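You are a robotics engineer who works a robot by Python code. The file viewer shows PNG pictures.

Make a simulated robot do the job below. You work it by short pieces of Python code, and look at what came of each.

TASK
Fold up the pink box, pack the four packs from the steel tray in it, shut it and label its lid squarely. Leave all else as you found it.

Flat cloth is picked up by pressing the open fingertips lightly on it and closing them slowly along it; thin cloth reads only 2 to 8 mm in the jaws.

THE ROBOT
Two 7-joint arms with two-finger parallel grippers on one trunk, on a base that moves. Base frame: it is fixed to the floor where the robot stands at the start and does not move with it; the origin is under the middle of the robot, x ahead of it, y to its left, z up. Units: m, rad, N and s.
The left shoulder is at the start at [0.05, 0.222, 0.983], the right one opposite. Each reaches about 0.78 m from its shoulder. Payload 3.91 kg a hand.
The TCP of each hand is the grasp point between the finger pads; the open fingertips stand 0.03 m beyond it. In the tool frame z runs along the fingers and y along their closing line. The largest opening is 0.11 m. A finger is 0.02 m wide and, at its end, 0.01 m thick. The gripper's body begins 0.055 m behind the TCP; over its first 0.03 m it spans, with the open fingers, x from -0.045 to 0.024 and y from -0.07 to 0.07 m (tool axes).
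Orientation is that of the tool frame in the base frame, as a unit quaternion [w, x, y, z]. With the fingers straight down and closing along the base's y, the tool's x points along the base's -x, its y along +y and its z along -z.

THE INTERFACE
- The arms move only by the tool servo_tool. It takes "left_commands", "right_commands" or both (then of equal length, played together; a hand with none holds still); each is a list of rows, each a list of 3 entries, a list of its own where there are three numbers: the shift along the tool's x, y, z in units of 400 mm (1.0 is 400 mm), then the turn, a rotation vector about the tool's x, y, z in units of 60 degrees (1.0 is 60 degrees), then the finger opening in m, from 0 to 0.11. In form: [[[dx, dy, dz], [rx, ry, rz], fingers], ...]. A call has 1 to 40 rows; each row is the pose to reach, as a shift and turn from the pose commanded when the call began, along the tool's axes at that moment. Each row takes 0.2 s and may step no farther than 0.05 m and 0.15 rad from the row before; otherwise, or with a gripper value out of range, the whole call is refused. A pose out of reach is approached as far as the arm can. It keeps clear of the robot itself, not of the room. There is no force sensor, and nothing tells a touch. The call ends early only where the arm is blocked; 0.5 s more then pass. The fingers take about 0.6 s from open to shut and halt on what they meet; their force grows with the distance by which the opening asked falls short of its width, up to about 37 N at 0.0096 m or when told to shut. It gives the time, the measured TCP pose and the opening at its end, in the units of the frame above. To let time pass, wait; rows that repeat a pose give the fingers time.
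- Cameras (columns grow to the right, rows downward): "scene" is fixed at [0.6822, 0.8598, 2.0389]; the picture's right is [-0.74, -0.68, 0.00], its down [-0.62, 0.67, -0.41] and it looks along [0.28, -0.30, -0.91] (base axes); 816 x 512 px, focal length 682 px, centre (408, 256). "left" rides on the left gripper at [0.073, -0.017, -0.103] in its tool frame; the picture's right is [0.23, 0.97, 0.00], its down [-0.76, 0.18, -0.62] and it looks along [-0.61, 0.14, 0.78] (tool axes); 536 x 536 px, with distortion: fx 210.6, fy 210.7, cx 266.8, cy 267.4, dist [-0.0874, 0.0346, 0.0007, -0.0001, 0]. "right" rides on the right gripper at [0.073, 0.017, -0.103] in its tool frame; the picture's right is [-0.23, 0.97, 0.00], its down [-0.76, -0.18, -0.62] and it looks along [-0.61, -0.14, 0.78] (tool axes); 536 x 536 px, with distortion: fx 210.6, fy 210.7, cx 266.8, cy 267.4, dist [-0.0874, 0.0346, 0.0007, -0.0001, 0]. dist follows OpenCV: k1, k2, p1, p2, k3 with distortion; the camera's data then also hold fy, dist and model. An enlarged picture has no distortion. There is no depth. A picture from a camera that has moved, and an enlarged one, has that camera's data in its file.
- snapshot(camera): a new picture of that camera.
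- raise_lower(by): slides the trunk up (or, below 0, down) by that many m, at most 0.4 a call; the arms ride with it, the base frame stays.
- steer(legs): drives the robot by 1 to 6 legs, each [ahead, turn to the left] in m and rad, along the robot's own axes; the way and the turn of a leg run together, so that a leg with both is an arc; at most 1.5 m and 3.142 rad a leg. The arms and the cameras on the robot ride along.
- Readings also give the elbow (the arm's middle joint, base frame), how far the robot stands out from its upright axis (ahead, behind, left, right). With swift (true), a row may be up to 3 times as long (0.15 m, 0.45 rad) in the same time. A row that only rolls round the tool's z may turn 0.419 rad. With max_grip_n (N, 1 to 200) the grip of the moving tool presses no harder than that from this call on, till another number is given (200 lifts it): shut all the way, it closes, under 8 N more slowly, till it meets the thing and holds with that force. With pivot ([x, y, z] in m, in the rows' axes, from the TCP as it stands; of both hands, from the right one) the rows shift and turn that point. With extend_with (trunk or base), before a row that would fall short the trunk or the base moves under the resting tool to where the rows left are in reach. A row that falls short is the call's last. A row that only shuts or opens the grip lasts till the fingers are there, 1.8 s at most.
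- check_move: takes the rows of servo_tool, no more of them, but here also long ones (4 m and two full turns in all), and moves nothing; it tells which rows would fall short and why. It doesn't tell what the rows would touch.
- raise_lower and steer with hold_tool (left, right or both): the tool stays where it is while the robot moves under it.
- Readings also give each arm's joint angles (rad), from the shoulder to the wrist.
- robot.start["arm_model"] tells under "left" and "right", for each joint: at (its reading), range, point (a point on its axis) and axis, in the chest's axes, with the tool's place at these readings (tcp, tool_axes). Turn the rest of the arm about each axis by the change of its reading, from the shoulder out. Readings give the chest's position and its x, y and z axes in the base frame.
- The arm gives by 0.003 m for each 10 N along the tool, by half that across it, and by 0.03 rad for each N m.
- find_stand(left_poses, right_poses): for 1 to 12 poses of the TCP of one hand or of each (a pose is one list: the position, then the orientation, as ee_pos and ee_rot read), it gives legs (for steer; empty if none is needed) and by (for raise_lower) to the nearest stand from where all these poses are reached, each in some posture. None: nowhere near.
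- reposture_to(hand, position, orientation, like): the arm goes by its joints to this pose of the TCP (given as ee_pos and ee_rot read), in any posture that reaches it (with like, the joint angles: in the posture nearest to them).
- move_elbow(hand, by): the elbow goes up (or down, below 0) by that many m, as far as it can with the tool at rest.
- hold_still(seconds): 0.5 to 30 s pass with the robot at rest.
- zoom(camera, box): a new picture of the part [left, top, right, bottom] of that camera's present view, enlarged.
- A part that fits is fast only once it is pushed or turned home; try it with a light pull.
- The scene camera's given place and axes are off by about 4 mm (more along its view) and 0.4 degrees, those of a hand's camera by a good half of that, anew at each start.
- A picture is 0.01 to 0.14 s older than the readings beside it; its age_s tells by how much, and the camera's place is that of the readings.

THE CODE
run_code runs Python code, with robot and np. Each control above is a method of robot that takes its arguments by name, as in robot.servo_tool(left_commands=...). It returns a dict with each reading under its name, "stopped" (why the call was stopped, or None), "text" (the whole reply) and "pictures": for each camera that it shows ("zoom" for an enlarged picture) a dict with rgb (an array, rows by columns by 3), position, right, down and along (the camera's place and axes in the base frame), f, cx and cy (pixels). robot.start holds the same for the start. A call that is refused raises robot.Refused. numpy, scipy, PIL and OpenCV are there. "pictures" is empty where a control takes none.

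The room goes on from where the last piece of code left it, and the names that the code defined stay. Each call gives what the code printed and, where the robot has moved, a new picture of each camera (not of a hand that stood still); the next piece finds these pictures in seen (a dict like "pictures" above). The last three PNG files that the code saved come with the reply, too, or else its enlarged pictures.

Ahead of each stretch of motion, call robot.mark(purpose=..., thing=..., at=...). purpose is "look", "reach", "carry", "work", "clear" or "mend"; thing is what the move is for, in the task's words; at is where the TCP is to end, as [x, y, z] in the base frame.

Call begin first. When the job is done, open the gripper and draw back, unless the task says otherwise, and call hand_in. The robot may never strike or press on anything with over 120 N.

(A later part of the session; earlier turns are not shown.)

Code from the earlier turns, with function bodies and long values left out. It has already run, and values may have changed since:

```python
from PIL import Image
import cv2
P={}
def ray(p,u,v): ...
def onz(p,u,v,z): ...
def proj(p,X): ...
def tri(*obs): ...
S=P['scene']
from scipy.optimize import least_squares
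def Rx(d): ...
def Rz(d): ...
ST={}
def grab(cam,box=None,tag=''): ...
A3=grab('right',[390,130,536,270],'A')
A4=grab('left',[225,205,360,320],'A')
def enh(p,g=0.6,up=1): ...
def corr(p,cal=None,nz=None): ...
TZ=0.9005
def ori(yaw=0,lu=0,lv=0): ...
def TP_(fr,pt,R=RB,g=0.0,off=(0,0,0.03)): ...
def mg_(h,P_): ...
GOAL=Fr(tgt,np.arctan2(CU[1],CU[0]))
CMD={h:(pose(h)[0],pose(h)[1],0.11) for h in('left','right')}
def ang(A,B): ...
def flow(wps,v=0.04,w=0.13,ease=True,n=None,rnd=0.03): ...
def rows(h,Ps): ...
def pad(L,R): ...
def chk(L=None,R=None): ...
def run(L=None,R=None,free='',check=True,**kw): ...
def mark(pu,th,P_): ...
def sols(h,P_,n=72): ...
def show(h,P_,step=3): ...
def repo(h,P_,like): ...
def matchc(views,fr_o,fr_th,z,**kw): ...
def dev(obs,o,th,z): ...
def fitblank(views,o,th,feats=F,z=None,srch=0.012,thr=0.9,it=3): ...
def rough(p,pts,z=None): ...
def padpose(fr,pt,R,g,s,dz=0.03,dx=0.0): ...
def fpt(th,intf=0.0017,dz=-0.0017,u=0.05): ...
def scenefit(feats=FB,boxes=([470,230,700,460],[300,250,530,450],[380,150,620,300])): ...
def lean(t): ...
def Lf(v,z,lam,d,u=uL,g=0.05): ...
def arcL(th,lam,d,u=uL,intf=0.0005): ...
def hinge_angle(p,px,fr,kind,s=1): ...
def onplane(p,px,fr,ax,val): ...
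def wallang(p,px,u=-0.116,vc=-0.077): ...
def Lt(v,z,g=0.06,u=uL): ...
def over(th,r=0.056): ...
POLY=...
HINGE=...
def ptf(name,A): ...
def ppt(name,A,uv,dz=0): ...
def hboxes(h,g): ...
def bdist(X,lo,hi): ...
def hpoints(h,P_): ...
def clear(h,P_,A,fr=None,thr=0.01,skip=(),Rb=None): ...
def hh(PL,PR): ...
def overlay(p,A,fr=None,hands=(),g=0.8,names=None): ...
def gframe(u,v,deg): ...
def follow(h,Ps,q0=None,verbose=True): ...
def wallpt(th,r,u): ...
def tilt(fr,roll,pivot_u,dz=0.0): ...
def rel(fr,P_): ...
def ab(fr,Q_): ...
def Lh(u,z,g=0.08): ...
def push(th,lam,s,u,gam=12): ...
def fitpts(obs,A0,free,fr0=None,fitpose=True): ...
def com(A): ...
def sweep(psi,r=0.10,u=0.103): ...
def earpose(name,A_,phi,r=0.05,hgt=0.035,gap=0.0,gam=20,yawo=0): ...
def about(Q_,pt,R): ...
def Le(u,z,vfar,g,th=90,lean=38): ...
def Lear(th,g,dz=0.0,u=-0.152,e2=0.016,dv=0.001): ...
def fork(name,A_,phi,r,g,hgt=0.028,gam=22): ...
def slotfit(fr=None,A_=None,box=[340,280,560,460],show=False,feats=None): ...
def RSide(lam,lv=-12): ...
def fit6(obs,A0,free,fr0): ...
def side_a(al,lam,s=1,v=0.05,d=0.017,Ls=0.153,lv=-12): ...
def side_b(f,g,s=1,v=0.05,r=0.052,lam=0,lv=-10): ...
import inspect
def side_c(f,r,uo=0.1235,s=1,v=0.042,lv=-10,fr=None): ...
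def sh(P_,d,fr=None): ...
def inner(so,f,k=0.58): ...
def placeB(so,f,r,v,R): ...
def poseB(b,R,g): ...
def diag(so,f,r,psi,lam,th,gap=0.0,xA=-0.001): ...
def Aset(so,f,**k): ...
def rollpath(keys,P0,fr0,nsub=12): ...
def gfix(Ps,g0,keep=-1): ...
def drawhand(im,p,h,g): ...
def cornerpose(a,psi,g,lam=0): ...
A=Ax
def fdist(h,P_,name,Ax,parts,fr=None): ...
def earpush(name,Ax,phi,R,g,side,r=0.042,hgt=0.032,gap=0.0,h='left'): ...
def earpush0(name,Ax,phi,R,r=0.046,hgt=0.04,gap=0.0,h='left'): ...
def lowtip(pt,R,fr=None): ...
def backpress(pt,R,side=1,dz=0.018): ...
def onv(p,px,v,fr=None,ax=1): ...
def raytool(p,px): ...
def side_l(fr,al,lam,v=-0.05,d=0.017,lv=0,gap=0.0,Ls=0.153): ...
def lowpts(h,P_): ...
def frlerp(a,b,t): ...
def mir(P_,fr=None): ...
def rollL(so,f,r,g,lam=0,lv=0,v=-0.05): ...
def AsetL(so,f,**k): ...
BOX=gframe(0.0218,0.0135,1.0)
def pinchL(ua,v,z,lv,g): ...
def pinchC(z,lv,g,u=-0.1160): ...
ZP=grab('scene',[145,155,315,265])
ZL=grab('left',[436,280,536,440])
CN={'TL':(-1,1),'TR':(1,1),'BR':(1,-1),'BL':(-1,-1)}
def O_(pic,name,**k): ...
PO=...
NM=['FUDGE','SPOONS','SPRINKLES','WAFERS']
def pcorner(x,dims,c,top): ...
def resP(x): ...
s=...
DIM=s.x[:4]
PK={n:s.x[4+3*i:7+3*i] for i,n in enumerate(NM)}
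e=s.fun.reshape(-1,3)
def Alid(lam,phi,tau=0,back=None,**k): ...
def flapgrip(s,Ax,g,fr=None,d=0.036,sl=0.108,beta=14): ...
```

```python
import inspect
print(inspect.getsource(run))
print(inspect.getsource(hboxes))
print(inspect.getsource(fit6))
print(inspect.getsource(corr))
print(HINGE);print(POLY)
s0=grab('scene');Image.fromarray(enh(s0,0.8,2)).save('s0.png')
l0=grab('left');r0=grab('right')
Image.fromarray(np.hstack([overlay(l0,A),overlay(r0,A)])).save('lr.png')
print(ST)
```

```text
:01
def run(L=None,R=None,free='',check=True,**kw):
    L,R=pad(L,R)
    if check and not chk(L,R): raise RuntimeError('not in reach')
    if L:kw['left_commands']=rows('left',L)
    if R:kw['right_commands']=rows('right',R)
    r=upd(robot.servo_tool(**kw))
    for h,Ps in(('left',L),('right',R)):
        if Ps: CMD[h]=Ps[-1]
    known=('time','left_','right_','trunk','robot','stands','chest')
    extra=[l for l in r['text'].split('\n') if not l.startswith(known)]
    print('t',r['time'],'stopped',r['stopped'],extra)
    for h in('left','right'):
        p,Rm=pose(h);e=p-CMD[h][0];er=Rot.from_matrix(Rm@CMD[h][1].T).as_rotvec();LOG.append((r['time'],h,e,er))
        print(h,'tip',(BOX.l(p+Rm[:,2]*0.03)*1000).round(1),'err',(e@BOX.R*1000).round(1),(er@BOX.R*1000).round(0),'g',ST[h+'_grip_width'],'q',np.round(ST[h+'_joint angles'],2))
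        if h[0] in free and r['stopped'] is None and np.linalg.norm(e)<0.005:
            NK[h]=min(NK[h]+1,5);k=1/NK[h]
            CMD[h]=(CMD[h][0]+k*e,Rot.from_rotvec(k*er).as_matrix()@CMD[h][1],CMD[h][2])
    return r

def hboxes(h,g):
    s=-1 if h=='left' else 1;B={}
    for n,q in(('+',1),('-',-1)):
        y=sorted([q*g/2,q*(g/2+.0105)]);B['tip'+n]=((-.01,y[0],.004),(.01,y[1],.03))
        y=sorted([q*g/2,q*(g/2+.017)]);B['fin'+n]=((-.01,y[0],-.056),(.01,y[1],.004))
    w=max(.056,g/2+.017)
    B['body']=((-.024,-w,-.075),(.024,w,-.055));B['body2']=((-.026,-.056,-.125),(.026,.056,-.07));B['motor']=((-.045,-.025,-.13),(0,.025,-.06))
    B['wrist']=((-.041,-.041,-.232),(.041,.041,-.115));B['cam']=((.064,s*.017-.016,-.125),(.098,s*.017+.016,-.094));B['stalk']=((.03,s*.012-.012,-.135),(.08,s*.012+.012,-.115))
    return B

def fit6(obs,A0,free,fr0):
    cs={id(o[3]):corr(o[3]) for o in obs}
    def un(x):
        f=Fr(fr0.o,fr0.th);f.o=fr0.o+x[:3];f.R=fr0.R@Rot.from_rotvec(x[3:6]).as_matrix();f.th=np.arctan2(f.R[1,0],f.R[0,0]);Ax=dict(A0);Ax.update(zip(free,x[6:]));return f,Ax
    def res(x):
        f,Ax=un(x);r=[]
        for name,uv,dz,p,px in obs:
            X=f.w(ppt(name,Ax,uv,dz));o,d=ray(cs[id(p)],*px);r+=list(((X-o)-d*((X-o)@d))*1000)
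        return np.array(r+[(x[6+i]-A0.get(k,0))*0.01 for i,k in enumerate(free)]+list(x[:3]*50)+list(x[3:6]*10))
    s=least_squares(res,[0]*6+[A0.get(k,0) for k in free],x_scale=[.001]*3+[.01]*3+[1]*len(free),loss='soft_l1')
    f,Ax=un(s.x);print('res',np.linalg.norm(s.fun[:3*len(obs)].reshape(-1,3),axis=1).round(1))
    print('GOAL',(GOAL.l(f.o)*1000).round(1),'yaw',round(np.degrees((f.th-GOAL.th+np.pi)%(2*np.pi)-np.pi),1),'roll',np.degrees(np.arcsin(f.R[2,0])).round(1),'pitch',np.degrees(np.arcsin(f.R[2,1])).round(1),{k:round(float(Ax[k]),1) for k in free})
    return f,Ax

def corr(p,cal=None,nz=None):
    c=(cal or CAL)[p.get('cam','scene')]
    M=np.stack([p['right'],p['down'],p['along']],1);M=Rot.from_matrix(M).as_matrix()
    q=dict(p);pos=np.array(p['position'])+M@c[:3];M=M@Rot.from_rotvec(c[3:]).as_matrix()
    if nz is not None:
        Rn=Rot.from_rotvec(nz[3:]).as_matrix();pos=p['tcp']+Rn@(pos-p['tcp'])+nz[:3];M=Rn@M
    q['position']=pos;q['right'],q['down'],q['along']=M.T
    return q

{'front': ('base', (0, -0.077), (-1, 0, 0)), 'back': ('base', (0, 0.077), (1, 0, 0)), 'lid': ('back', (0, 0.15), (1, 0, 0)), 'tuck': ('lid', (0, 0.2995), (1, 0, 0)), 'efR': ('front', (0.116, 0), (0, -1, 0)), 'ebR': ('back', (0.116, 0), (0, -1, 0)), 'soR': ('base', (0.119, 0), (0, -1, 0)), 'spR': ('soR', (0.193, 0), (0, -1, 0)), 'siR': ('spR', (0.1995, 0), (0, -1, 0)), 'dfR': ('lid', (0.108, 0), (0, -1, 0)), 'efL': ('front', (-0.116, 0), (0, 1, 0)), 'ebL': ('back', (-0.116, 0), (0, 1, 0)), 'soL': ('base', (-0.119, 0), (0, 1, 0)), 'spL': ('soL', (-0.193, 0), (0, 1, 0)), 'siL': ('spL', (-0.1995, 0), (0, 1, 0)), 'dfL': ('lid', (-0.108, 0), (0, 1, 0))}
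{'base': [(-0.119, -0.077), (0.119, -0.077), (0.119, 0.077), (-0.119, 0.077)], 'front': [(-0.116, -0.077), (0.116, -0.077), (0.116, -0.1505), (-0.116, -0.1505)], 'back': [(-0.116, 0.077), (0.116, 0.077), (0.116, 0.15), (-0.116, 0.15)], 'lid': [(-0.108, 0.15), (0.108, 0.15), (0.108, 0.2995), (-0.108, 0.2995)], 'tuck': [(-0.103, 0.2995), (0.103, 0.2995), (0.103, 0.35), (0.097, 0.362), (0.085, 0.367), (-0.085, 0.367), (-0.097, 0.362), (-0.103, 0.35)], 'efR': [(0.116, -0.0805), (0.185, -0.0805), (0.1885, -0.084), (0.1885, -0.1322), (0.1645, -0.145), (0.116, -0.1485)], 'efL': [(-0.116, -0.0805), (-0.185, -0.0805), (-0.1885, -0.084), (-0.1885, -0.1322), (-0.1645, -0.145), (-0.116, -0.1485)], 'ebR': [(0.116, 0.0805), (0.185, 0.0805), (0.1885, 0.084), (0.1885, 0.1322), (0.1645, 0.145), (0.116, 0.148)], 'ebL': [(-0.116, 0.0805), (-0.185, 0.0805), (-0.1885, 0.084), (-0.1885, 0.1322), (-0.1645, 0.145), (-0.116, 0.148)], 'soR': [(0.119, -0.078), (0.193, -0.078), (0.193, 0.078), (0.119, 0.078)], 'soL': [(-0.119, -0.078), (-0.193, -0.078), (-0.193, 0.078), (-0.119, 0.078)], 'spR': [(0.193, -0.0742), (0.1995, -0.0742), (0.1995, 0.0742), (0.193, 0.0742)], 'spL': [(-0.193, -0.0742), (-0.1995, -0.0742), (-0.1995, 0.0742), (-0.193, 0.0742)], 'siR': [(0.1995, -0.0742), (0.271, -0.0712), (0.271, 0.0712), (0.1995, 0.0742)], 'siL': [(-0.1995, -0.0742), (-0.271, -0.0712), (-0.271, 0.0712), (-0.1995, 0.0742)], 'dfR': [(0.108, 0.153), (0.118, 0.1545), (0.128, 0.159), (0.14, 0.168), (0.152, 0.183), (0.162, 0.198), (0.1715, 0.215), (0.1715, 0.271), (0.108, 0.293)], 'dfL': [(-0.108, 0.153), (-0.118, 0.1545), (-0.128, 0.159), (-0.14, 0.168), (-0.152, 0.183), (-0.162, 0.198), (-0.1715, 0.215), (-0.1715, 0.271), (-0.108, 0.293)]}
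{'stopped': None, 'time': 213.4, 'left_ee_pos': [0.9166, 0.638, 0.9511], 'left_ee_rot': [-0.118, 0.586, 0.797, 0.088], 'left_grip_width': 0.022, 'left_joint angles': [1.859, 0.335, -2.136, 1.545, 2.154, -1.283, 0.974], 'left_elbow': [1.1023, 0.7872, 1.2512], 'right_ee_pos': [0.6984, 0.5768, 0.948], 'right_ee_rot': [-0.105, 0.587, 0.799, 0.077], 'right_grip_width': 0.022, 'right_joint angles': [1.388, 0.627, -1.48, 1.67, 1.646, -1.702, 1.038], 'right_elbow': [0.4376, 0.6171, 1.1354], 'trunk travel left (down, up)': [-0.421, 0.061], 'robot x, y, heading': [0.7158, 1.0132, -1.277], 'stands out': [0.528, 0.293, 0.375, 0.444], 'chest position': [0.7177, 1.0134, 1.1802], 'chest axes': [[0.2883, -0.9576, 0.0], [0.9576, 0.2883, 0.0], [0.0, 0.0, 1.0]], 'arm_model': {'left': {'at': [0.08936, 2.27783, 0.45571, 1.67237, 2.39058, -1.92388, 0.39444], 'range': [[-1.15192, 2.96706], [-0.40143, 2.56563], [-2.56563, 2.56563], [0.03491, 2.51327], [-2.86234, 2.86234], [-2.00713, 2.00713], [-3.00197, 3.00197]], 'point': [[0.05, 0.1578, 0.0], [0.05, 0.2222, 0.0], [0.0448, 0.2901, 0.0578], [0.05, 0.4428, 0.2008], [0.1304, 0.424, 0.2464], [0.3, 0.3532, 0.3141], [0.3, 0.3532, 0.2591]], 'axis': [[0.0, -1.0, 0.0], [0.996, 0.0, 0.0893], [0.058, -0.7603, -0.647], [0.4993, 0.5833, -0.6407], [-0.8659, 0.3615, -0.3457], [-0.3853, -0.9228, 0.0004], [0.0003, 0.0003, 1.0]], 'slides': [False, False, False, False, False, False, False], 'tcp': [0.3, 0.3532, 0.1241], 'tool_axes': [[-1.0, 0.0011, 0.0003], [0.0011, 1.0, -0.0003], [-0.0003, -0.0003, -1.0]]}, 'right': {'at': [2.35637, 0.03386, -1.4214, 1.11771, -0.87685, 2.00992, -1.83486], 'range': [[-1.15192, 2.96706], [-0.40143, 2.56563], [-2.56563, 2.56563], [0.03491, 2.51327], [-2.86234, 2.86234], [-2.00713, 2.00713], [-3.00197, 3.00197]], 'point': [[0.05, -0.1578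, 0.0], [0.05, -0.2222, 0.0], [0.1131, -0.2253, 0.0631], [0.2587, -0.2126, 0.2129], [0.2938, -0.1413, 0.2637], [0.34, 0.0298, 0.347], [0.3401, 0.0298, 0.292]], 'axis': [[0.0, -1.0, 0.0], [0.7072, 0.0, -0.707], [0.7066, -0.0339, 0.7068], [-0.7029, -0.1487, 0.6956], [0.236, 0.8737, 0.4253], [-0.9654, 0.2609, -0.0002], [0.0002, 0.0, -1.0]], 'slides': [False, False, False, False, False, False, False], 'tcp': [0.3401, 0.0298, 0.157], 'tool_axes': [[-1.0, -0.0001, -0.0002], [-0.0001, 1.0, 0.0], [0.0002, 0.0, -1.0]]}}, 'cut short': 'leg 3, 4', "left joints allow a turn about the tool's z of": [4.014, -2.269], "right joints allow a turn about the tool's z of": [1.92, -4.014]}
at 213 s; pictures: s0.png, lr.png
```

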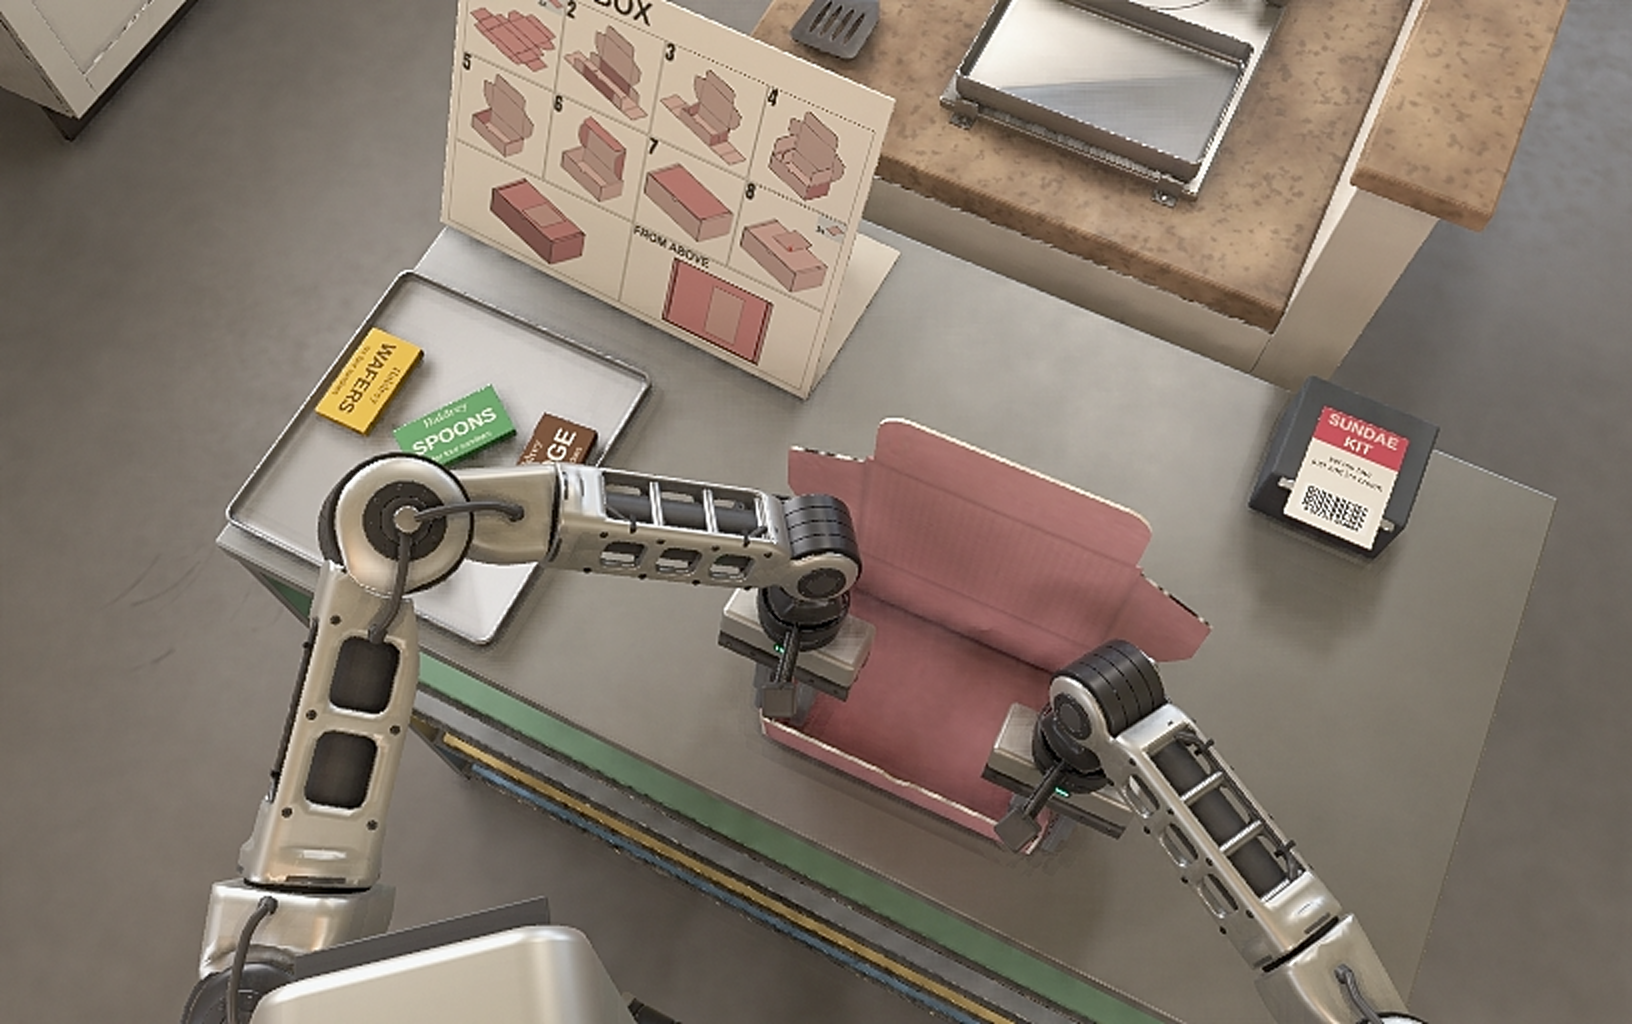

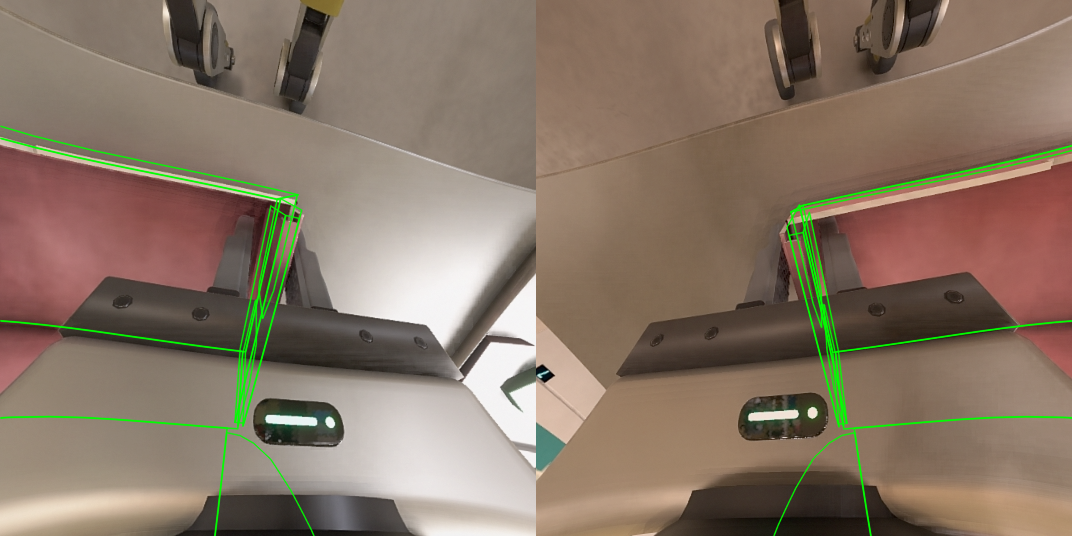

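```python
z1=grab('scene',[210,0,460,205]);Image.fromarray(enh(z1,0.9,2)).save('z1.png')
z2=grab('scene',[360,195,620,440]);Image.fromarray(enh(z2,0.8,2)).save('z2.png')
z3=grab('scene',[610,175,730,290]);Image.fromarray(enh(z3,0.8,2)).save('z3.png')
print(z1['rgb'].shape)
```

```text
(512, 816, 3)
at 213 s; pictures: z1.png, z2.png, z3.png
```

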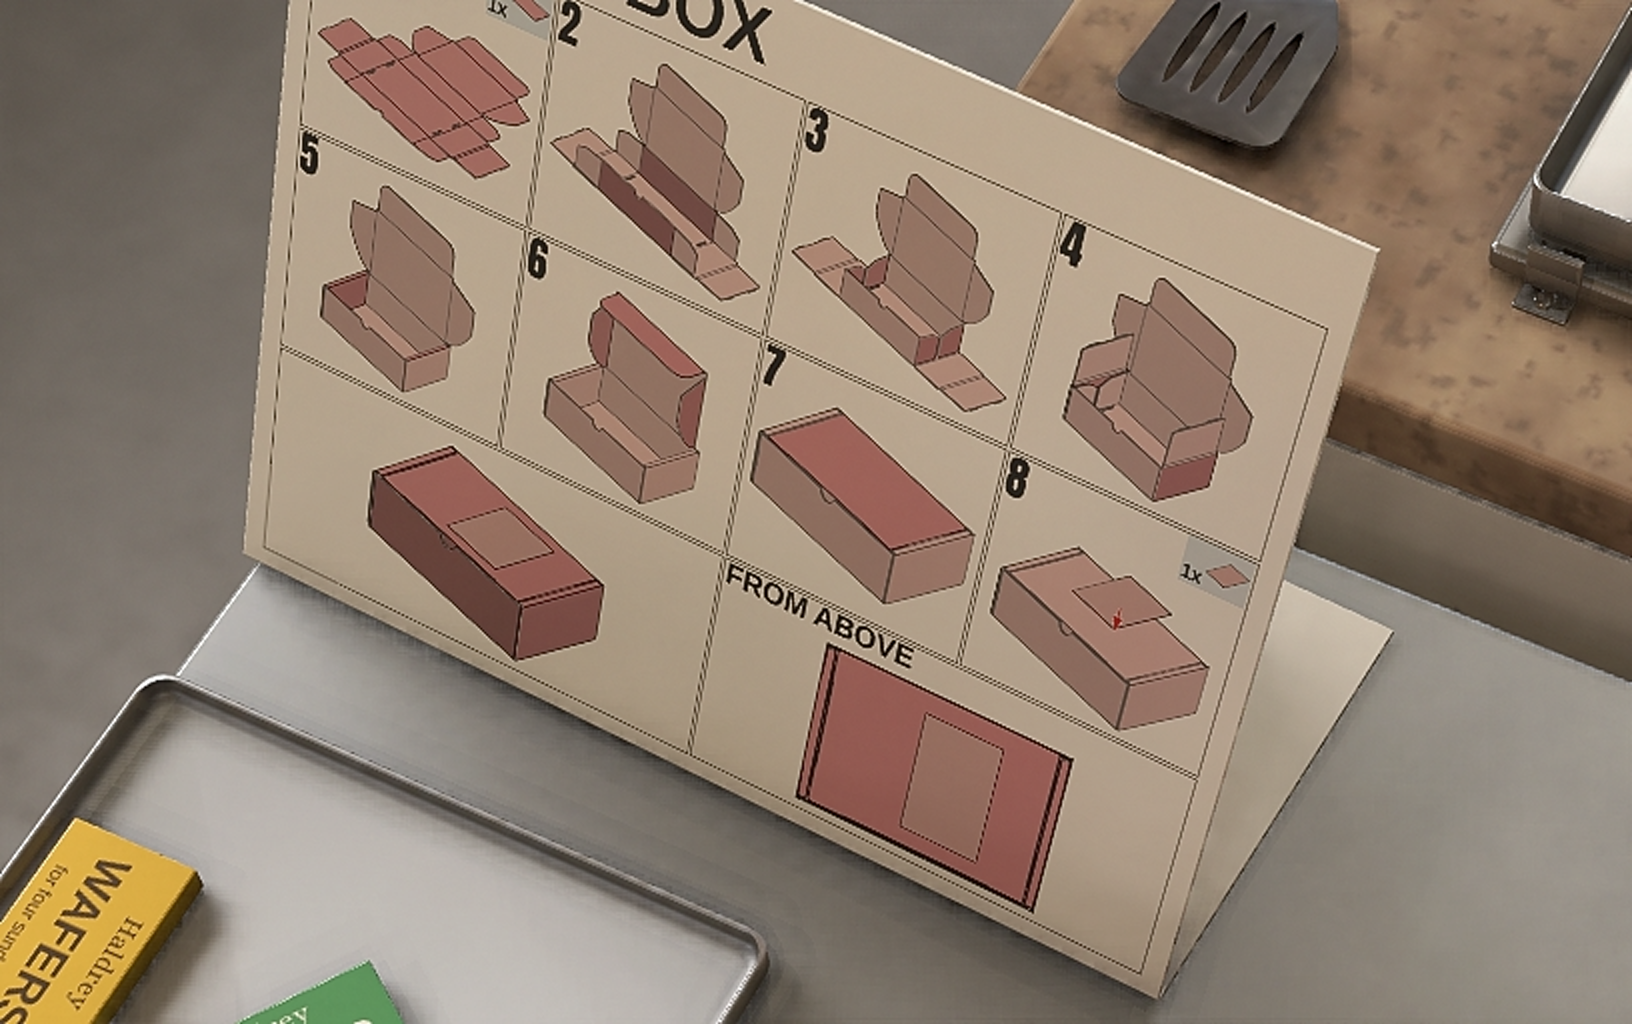

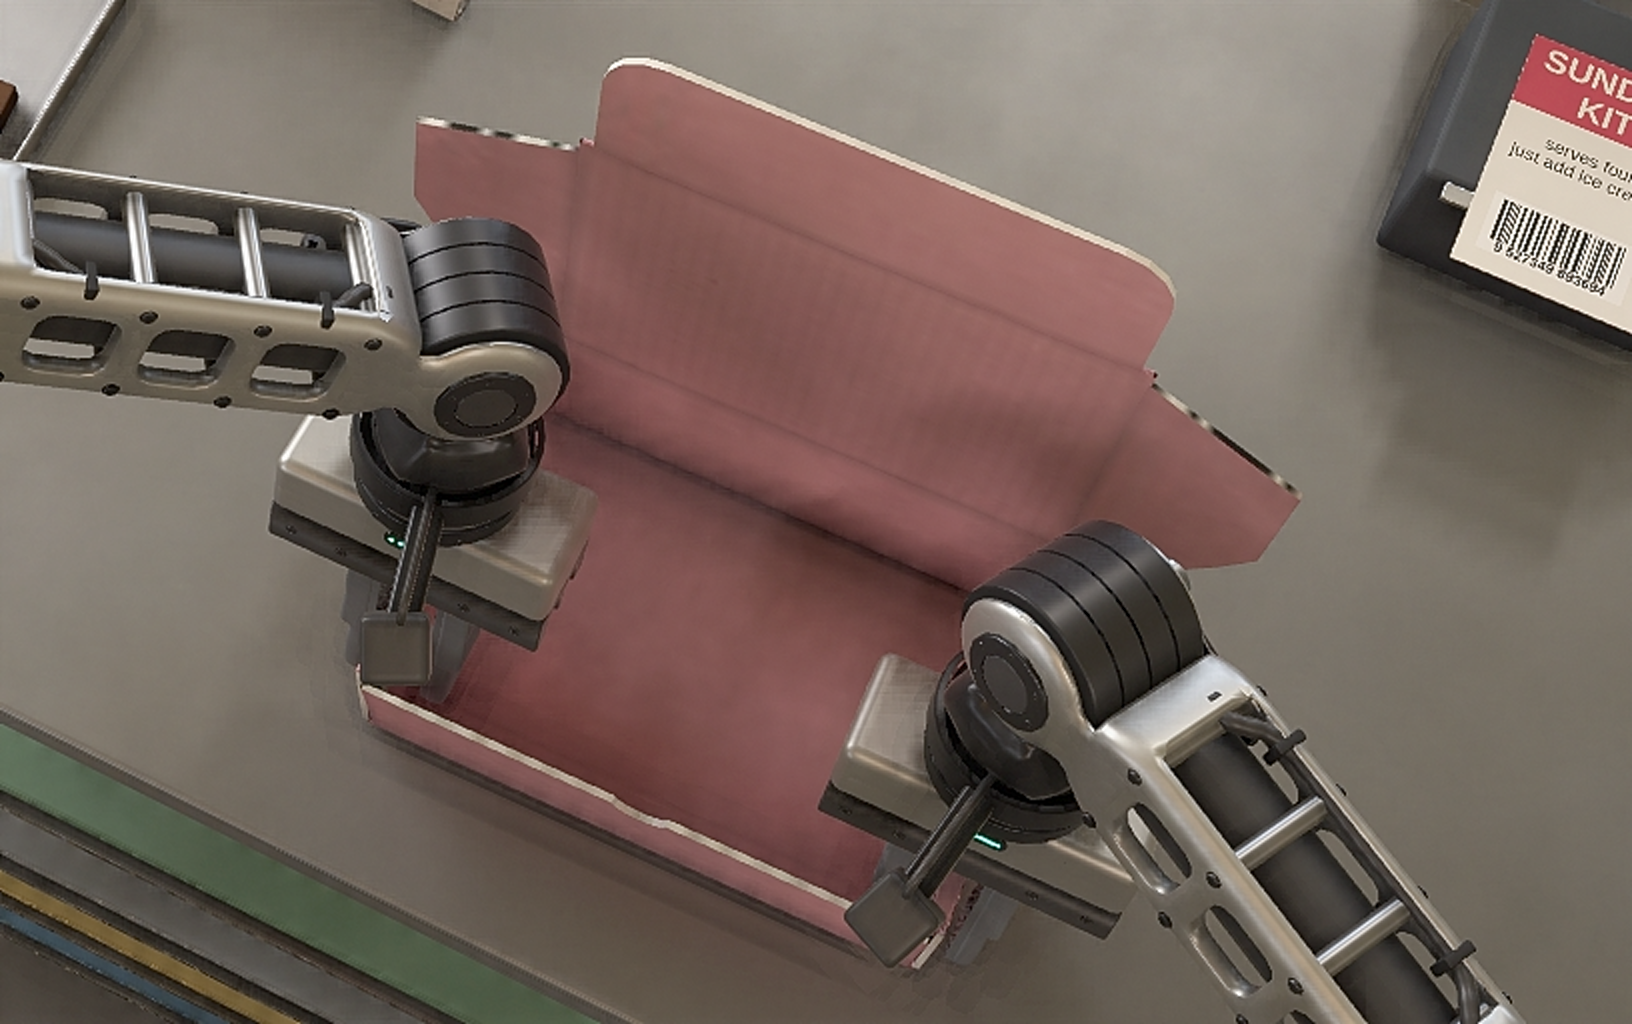

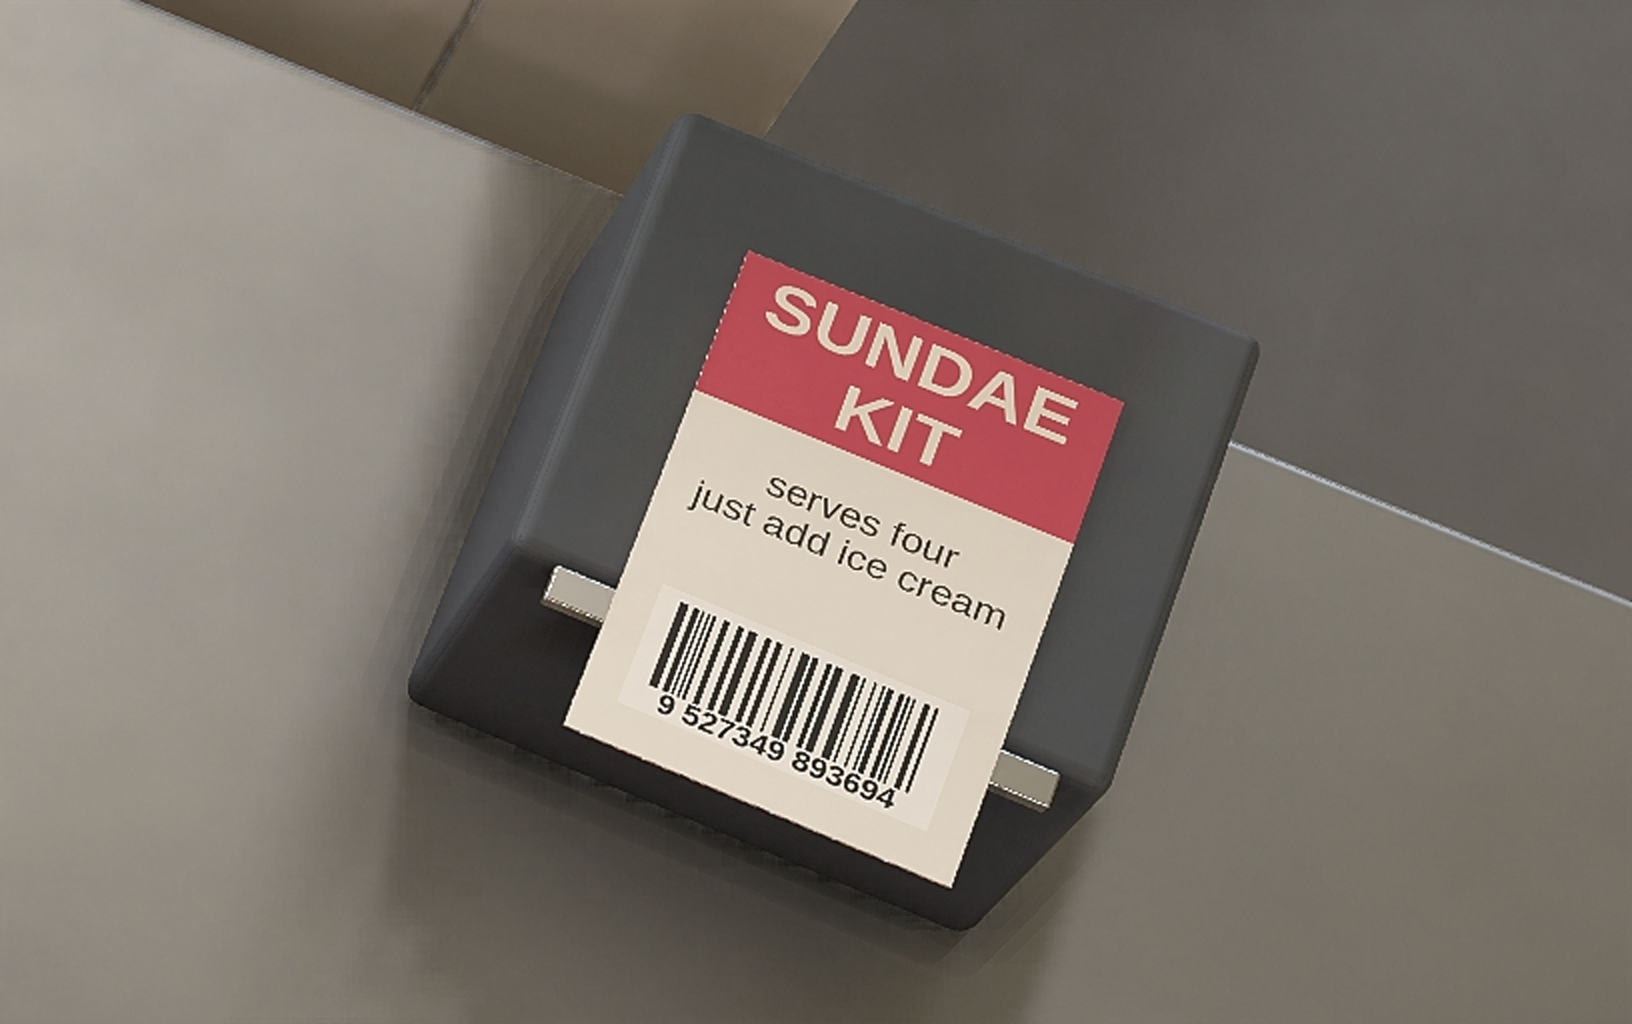

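```python
def tuckgrip(Ax,g,fr=None,t=0.042,ov=0.018,s=1,lag=0):
    Rp,_=ptf('tuck',Ax);c=ppt('tuck',Ax,(s*(0.103-ov),0.2995+t));z=-s*(Rp@[1,0,0]);x=-(Rp@[0,1,0])
    Rm=np.stack([x,np.cross(z,x),z],1);Rm=Rx(lag)@Rm
    return TP_(fr or BOX,c,Rm,g)
def lidpress(Ax,u,sl,Ro,g=0.0,fr=None,dn=0):
    c=ppt('lid',Ax,(u,0.15+sl),-0.0015+dn);return TP_(fr or BOX,c,Ro,g)
for nm,fr in (('now',BOX),('slid',gframe(0,0.045,0))):
    print('=====',nm)
    for h,s in(('left',-1),('right',1)):
        Ps=[flapgrip(s,Alid(-6,p),0,fr) for p in(3,30,60,94)]+[flapgrip(s,Alid(l,94),0,fr) for l in(10,20,30,36,42)]
        follow(h,Ps)
    Ps=[tuckgrip(Alid(l,90,t),0,fr) for l,t in((38,0),(42,25),(47,50),(52,75),(58,98),(66,98),(70,98))]
    o=follow('right',Ps)
    print([np.round(x[0],2) for x in o if x])
    for yaw in(0,-45,-90):
        follow('left',[lidpress(Alid(l,90),-0.03,0.06,ori(yaw,-5,0),0,fr) for l in(38,55,70,90)])
```

```text
===== now
left 0.42! 0.60 0.52! 0.43! 0.38 0.34 0.29 0.21 0.15 | last [ 2.3   0.19 -2.31  2.36  0.83 -1.27  2.46]
right 0.19! 0.29! 0.35! 0.33! 0.46 0.38 0.19 0.11 0.04 | last [ 1.66  0.78 -1.78  2.47  0.53 -1.6   1.81]
right 0.47! 0.43 0.38 0.06! 0.03! 0.77! 0.79 | last [ 0.44  0.98 -0.74  1.72 -0.49  1.06 -1.49]
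[array([ 0.5 ,  0.4 ,  0.05,  1.8 ,  1.98, -1.53, -1.51]), array([ 0.39,  0.36,  0.11,  1.87,  1.95, -1.58, -2.04]), array([ 0.3 ,  0.31,  0.15,  1.88,  1.92, -1.63, -2.62]), array([-1.09,  2.27,  0.38,  1.84,  0.71,  1.13, -1.62]), array([-1.12,  2.47,  0.21,  1.76,  0.92,  1.29, -2.3 ]), array([ 0.46,  0.99, -0.73,  1.74, -0.49,  1.06, -1.39]), array([ 0.44,  0.98, -0.74,  1.72, -0.49,  1.06, -1.49])]
left 0.53 0.55 0.54 0.53 | last [ 1.92  0.17 -2.04  1.39  2.05 -1.19  1.07]
left 0.56! 0.58 0.59 0.60 | last [ 1.86  0.2  -1.94  1.39  1.96 -1.25  0.31]
left 0.57! 0.59 0.60 0.61 | last [ 1.83  0.21 -1.9   1.39  1.92 -1.28 -0.46]
===== slid
left 0.34! 0.54! 0.50! 0.40! 0.36 0.35 0.34 0.27 0.21 | last [ 2.15  0.42 -2.25  2.31  0.71 -1.29  2.21]
right 0.18! 0.29! 0.34! 0.32! 0.45 0.52 0.34 0.25 0.18 | last [ 1.68  0.67 -1.79  2.33  0.56 -1.57  1.83]
right 0.66! 0.73 0.71 0.76 0.83 0.86 0.87 | last [ 0.99  1.01 -1.43  1.64 -0.09  0.94 -1.78]
[array([ 1.69,  1.03, -1.9 ,  1.7 ,  0.21,  0.93,  0.61]), array([ 1.55,  1.09, -1.8 ,  1.78,  0.14,  0.89,  0.09]), array([ 1.37,  1.11, -1.67,  1.8 ,  0.06,  0.88, -0.46]), array([ 1.19,  1.08, -1.54,  1.76, -0.01,  0.89, -0.99]), array([ 1.06,  1.03, -1.44,  1.68, -0.08,  0.92, -1.5 ]), array([ 1.01,  1.02, -1.43,  1.66, -0.08,  0.93, -1.69]), array([ 0.99,  1.01, -1.43,  1.64, -0.09,  0.94, -1.78])]
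left 0.52 0.52 0.51 0.50 | last [ 1.91  0.17 -2.07  1.26  2.09 -1.21  0.91]
left 0.54! 0.57 0.59 0.59 | last [ 1.85  0.2  -1.98  1.26  2.   -1.27  0.16]
left 0.55! 0.58 0.60 0.61 | last [ 1.82  0.21 -1.93  1.26  1.95 -1.3  -0.62]
at 213 s; pictures: none, as the robot has not moved
```

```python
B2F=gframe(0,0.045,0)
for h,s in(('left',-1),('right',1)):
    for l,p in((-6,3),(-6,30),(-6,60),(-6,94),(15,94),(30,94),(42,94)):
        P_=flapgrip(s,Alid(l,p),0.003,B2F);Q,E,m=sols(h,P_,120)
        q0=np.array(ST[h+'_joint angles']);i=np.argmin(((Q-q0)**2).sum(1)+0.05/(m+0.03))
        print(h,l,p,clear(h,P_,Alid(l,p),B2F,0.012,skip=('dfR' if s>0 else 'dfL',)),np.round(Q[i],2),round(m[i],2),round(m.max(),2))
for l,t in((38,0),(42,25),(47,50),(52,75),(58,98),(66,98),(70,98)):
    Ax=Alid(l,90,t);P_=tuckgrip(Ax,0.003,B2F);print(l,t,clear('right',P_,Ax,B2F,0.012,skip=('tuck',)),(ppt('tuck',Ax,(0,0.367),-0.0015)*1000).round(1))
print(ppt('front',A,(0,-0.1505),0.0015)*1000)
```

```text
left -6 3 [] [ 1.86  0.22 -1.89  0.59  2.2  -1.67 -1.14] 0.34 0.39
left -6 30 [] [ 1.94  0.38 -1.89  0.99  2.13 -1.49 -0.49] 0.52 0.56
left -6 60 [] [ 2.03  0.39 -1.96  1.19  2.06 -1.39  0.18] 0.61 0.61
left -6 94 ['tuck/motor:11'] [ 2.1   0.26 -2.07  1.19  2.06 -1.39  0.85] 0.5 0.57
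left 15 94 ['tuck/motor:11'] [ 2.21  0.48 -2.07  1.85  1.56 -1.13  1.41] 0.5 0.67
left 30 94 ['tuck/motor:11'] [ 2.07  0.56 -1.99  2.15  1.05 -1.26  1.79] 0.36 0.36
left 42 94 ['tuck/motor:11'] [ 1.88  0.57 -1.98  2.31  0.63 -1.47  1.98] 0.21 0.21
right -6 3 [] [ 1.71  0.28 -1.38  0.64  1.74 -1.81 -1.08] 0.2 0.4
right -6 30 [] [ 1.69  0.43 -1.35  1.01  1.69 -1.72 -0.41] 0.29 0.55
right -6 60 [] [ 1.73  0.47 -1.42  1.21  1.64 -1.67  0.26] 0.34 0.6
right -6 94 ['tuck/motor:11'] [ 1.76  0.37 -1.46  1.22  1.56 -1.72  0.93] 0.28 0.57
right 15 94 ['tuck/motor:11'] [ 1.66  0.6  -1.4   1.87  1.22 -1.62  1.31] 0.39 0.64
right 30 94 ['tuck/motor:11'] [ 1.53  0.67 -1.43  2.18  0.85 -1.63  1.52] 0.34 0.34
right 42 94 ['tuck/motor:11'] [ 1.37  0.69 -1.48  2.33  0.45 -1.69  1.61] 0.18 0.18
38 0 [] [  0.  -55.4 245.9]
42 25 [] [  0.  -84.6 212.9]
47 50 [] [  0.  -99.5 169.2]
52 75 ['dfR/fin+:8'] [  0.  -95.6 126.6]
58 98 ['dfR/tip+:-1', 'dfR/fin+:1'] [  0.  -78.6  92.2]
66 98 ['front/tip-:12', 'front/fin-:12', 'efR/tip+:9', 'efR/fin+:5', 'efR/fin-:11', 'soR/tip+:9', 'soR/fin+:4', 'soR/tip-:12', 'soR/fin-:9', 'spR/tip+:5', 'spR/fin+:4', 'spR/tip-:9', 'spR/fin-:9', 'siR/tip+:5', 'siR/fin+:4', 'siR/tip-:9', 'siR/fin-:9', 'dfR/tip+:-1', 'dfR/fin+:1'] [  0.  -79.6  70.3]
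70 98 ['front/tip+:10', 'front/fin+:10', 'front/tip-:1', 'front/fin-:1', 'efR/tip+:4', 'efR/fin+:-3', 'efR/tip-:4', 'efR/fin-:1', 'soR/tip+:6', 'soR/fin+:-5', 'soR/tip-:7', 'soR/fin-:-1', 'spR/tip+:0', 'spR/fin+:-5', 'spR/tip-:1', 'spR/fin-:-0', 'siR/tip+:0', 'siR/fin+:-3', 'siR/tip-:1', 'siR/fin-:-0', 'dfR/tip+:-1', 'dfR/fin+:1'] [  0.  -79.   59.4]
[  0.         -82.55156851  74.30538921]
at 213 s; pictures: none, as the robot has not moved
```

```python
L0=CMD['left'];R0=CMD['right']
def pkpose(name,yaw,z,g,lu=0,lv=0): return TP_(GOAL,[PK[name][0],PK[name][1],z],ori(yaw,lu,lv),g)
Lpre=pkpose('SPOONS',PK['SPOONS'][2]-90,0.075,0.078)
Lup=TP_(BOX,[-0.112,-0.05,0.115],ori(0,0,10),0.022)
Lmid=TP_(GOAL,[-0.25,-0.01,0.125],ori(-12,0,4),0.05)
Lp=flow([L0,Lup,Lmid,Lpre],v=0.045,w=0.13,rnd=0.025)
Rc=(R0[0],R0[1],0.0);R1=ab(B2F,rel(BOX,Rc))
Rp=[Rc]*5+flow([Rc,R1],n=6)+[R1]+[(R1[0],R1[1],0.024)]*3
print(len(Lp),len(Rp))
for i,P_ in enumerate(Lp[:8]): print(i,(BOX.l(P_[0]+P_[1][:,2]*.03)*1000).round(0),clear('left',P_,A,BOX,0.004))
print((BOX.l(R0[0]+R0[1][:,2]*.03)*1000).round(1))
chk(Lp,Rp)
```

```text
12 15
0 [-112.  -54.   44.] ['soL/tip+:2', 'soL/fin+:2', 'spL/tip+:3', 'spL/fin+:2']
1 [-112.  -51.   89.] []
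2 [-139.  -45.  117.] []
3 [-183.  -36.  119.] []
4 [-227.  -28.  122.] []
5 [-271.  -18.  123.] []
6 [-314.   -5.  116.] []
7 [-356.    9.  107.] []
[115.  -61.5  18.5]
check: 15 rows; every row is in reach
at 213 s; pictures: scene
```

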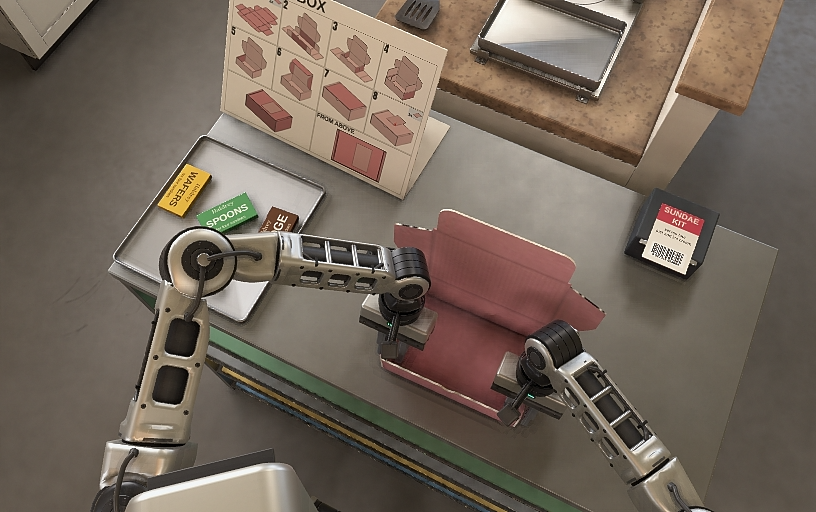

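```python
Lup=TP_(BOX,[-0.113,-0.05,0.125],ori(0,0,12),0.022)
Lp=flow([L0,Lup,Lmid,Lpre],n=15,rnd=0.022)
Lp=gfix(Lp,0.022,0)
for i,P_ in enumerate(Lp[:6]): print(i,(BOX.l(P_[0]+P_[1][:,2]*.03)*1000).round(0),round(P_[2],4),clear('left',P_,A,BOX,0.004))
mark('carry','pink box',R1)
r=run(Lp,Rp,free='lr',max_grip_n=20)
BOX_old=BOX;BOX=B2F
```

```text
0 [-112.  -54.   40.] 0.022 ['soL/tip+:2', 'soL/fin+:2', 'spL/fin+:2']
1 [-112.  -53.   76.] 0.022 ['soL/tip+:3', 'spL/tip+:3']
2 [-114.  -50.  111.] 0.022 []
3 [-143.  -44.  125.] 0.0273 []
4 [-179.  -37.  125.] 0.0336 []
5 [-214.  -30.  125.] 0.0398 []
check: 15 rows; every row is in reach
t 217.3 stopped None ["left joints allow a turn about the tool's z of: [2.443, -3.665]", "right joints allow a turn about the tool's z of: [1.92, -4.014]"]
left tip [-499.7   56.8   75.3] err [ 2.9 -0.3  0.3] [-0.  0. -0.] g 0.0793 q [ 1.89  0.96 -2.1   1.03  1.86 -1.44 -0.59]
right tip [ 93.4 -32.4  19. ] err [ 0.8 -0.7  0.5] [-2.  1.  0.] g 0.0239 q [ 1.4   0.51 -1.48  1.5   1.64 -1.71  1.  ]
at 217 s; pictures: scene, right, left
```

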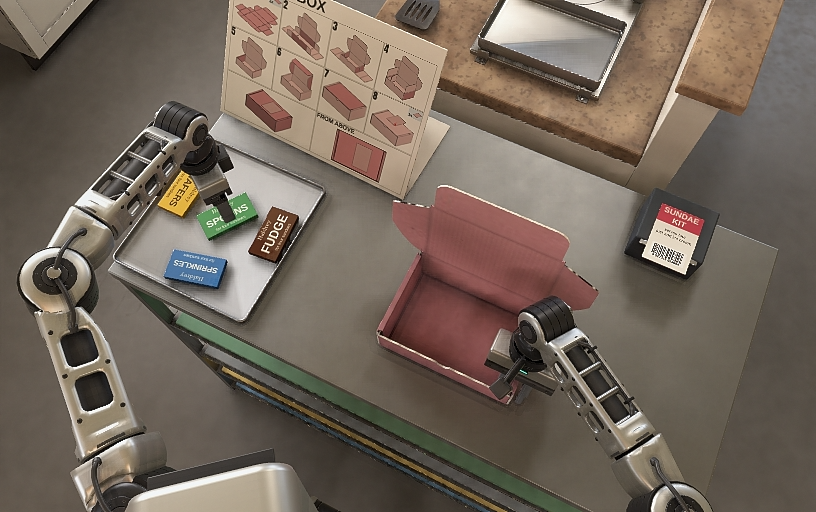

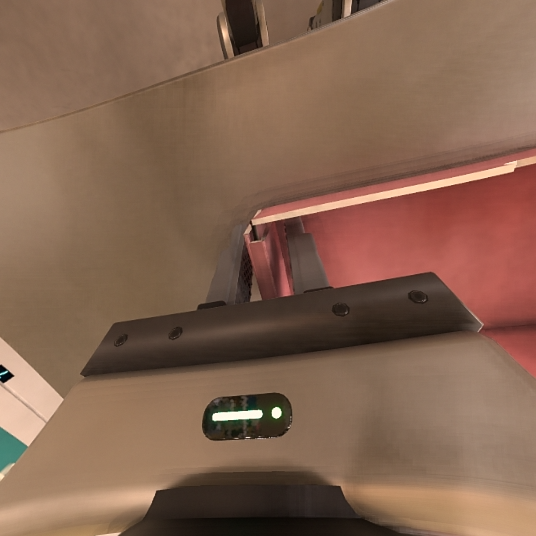

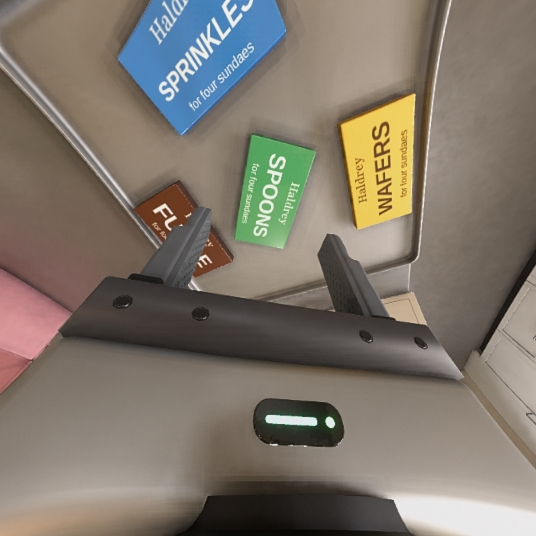

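```python
def pkcorn(name,z):
    u,v,y=PK[name];y=np.radians(y);e=np.array([np.cos(y),np.sin(y)]);n=np.array([-e[1],e[0]])
    return np.array([GOAL.w([*(np.array([u,v])+a*e*DIM[0]/2+b*n*DIM[1]/2),z]) for a,b in((1,1),(1,-1),(-1,-1),(-1,1))])
def drawpoly(im,p,X,col=(255,0,0),up=1):
    c=corr(p)
    for a,b in zip(X,np.roll(X,-1,0)):
        Y=a+np.linspace(0,1,10)[:,None]*(b-a);q=proj(c,Y);q=(q+0.5)*up-0.5
        if np.abs(q).max()<5000 and (((Y-c['position'])@c['along'])>0).all(): cv2.polylines(im,[(q*16).astype(np.int32)],False,col,1,cv2.LINE_AA,4)
l1=grab('left',[110,40,430,360]);im=enh(l1,0.9,2).copy()
for n in PK: drawpoly(im,l1,pkcorn(n,0.015),up=2)
Image.fromarray(im).save('l1.png')
s1=grab('scene',[350,170,620,420]);Image.fromarray(cv2.resize(overlay(s1,A),None,fx=2,fy=2,interpolation=cv2.INTER_CUBIC)).save('s1.png')
s2=grab('scene',[110,140,340,310]);im=enh(s2,0.9,2).copy()
for n in PK: drawpoly(im,s2,pkcorn(n,0.015),up=2)
Image.fromarray(im).save('s2.png')
```

```text
at 217 s; pictures: l1.png, s1.png, s2.png
```

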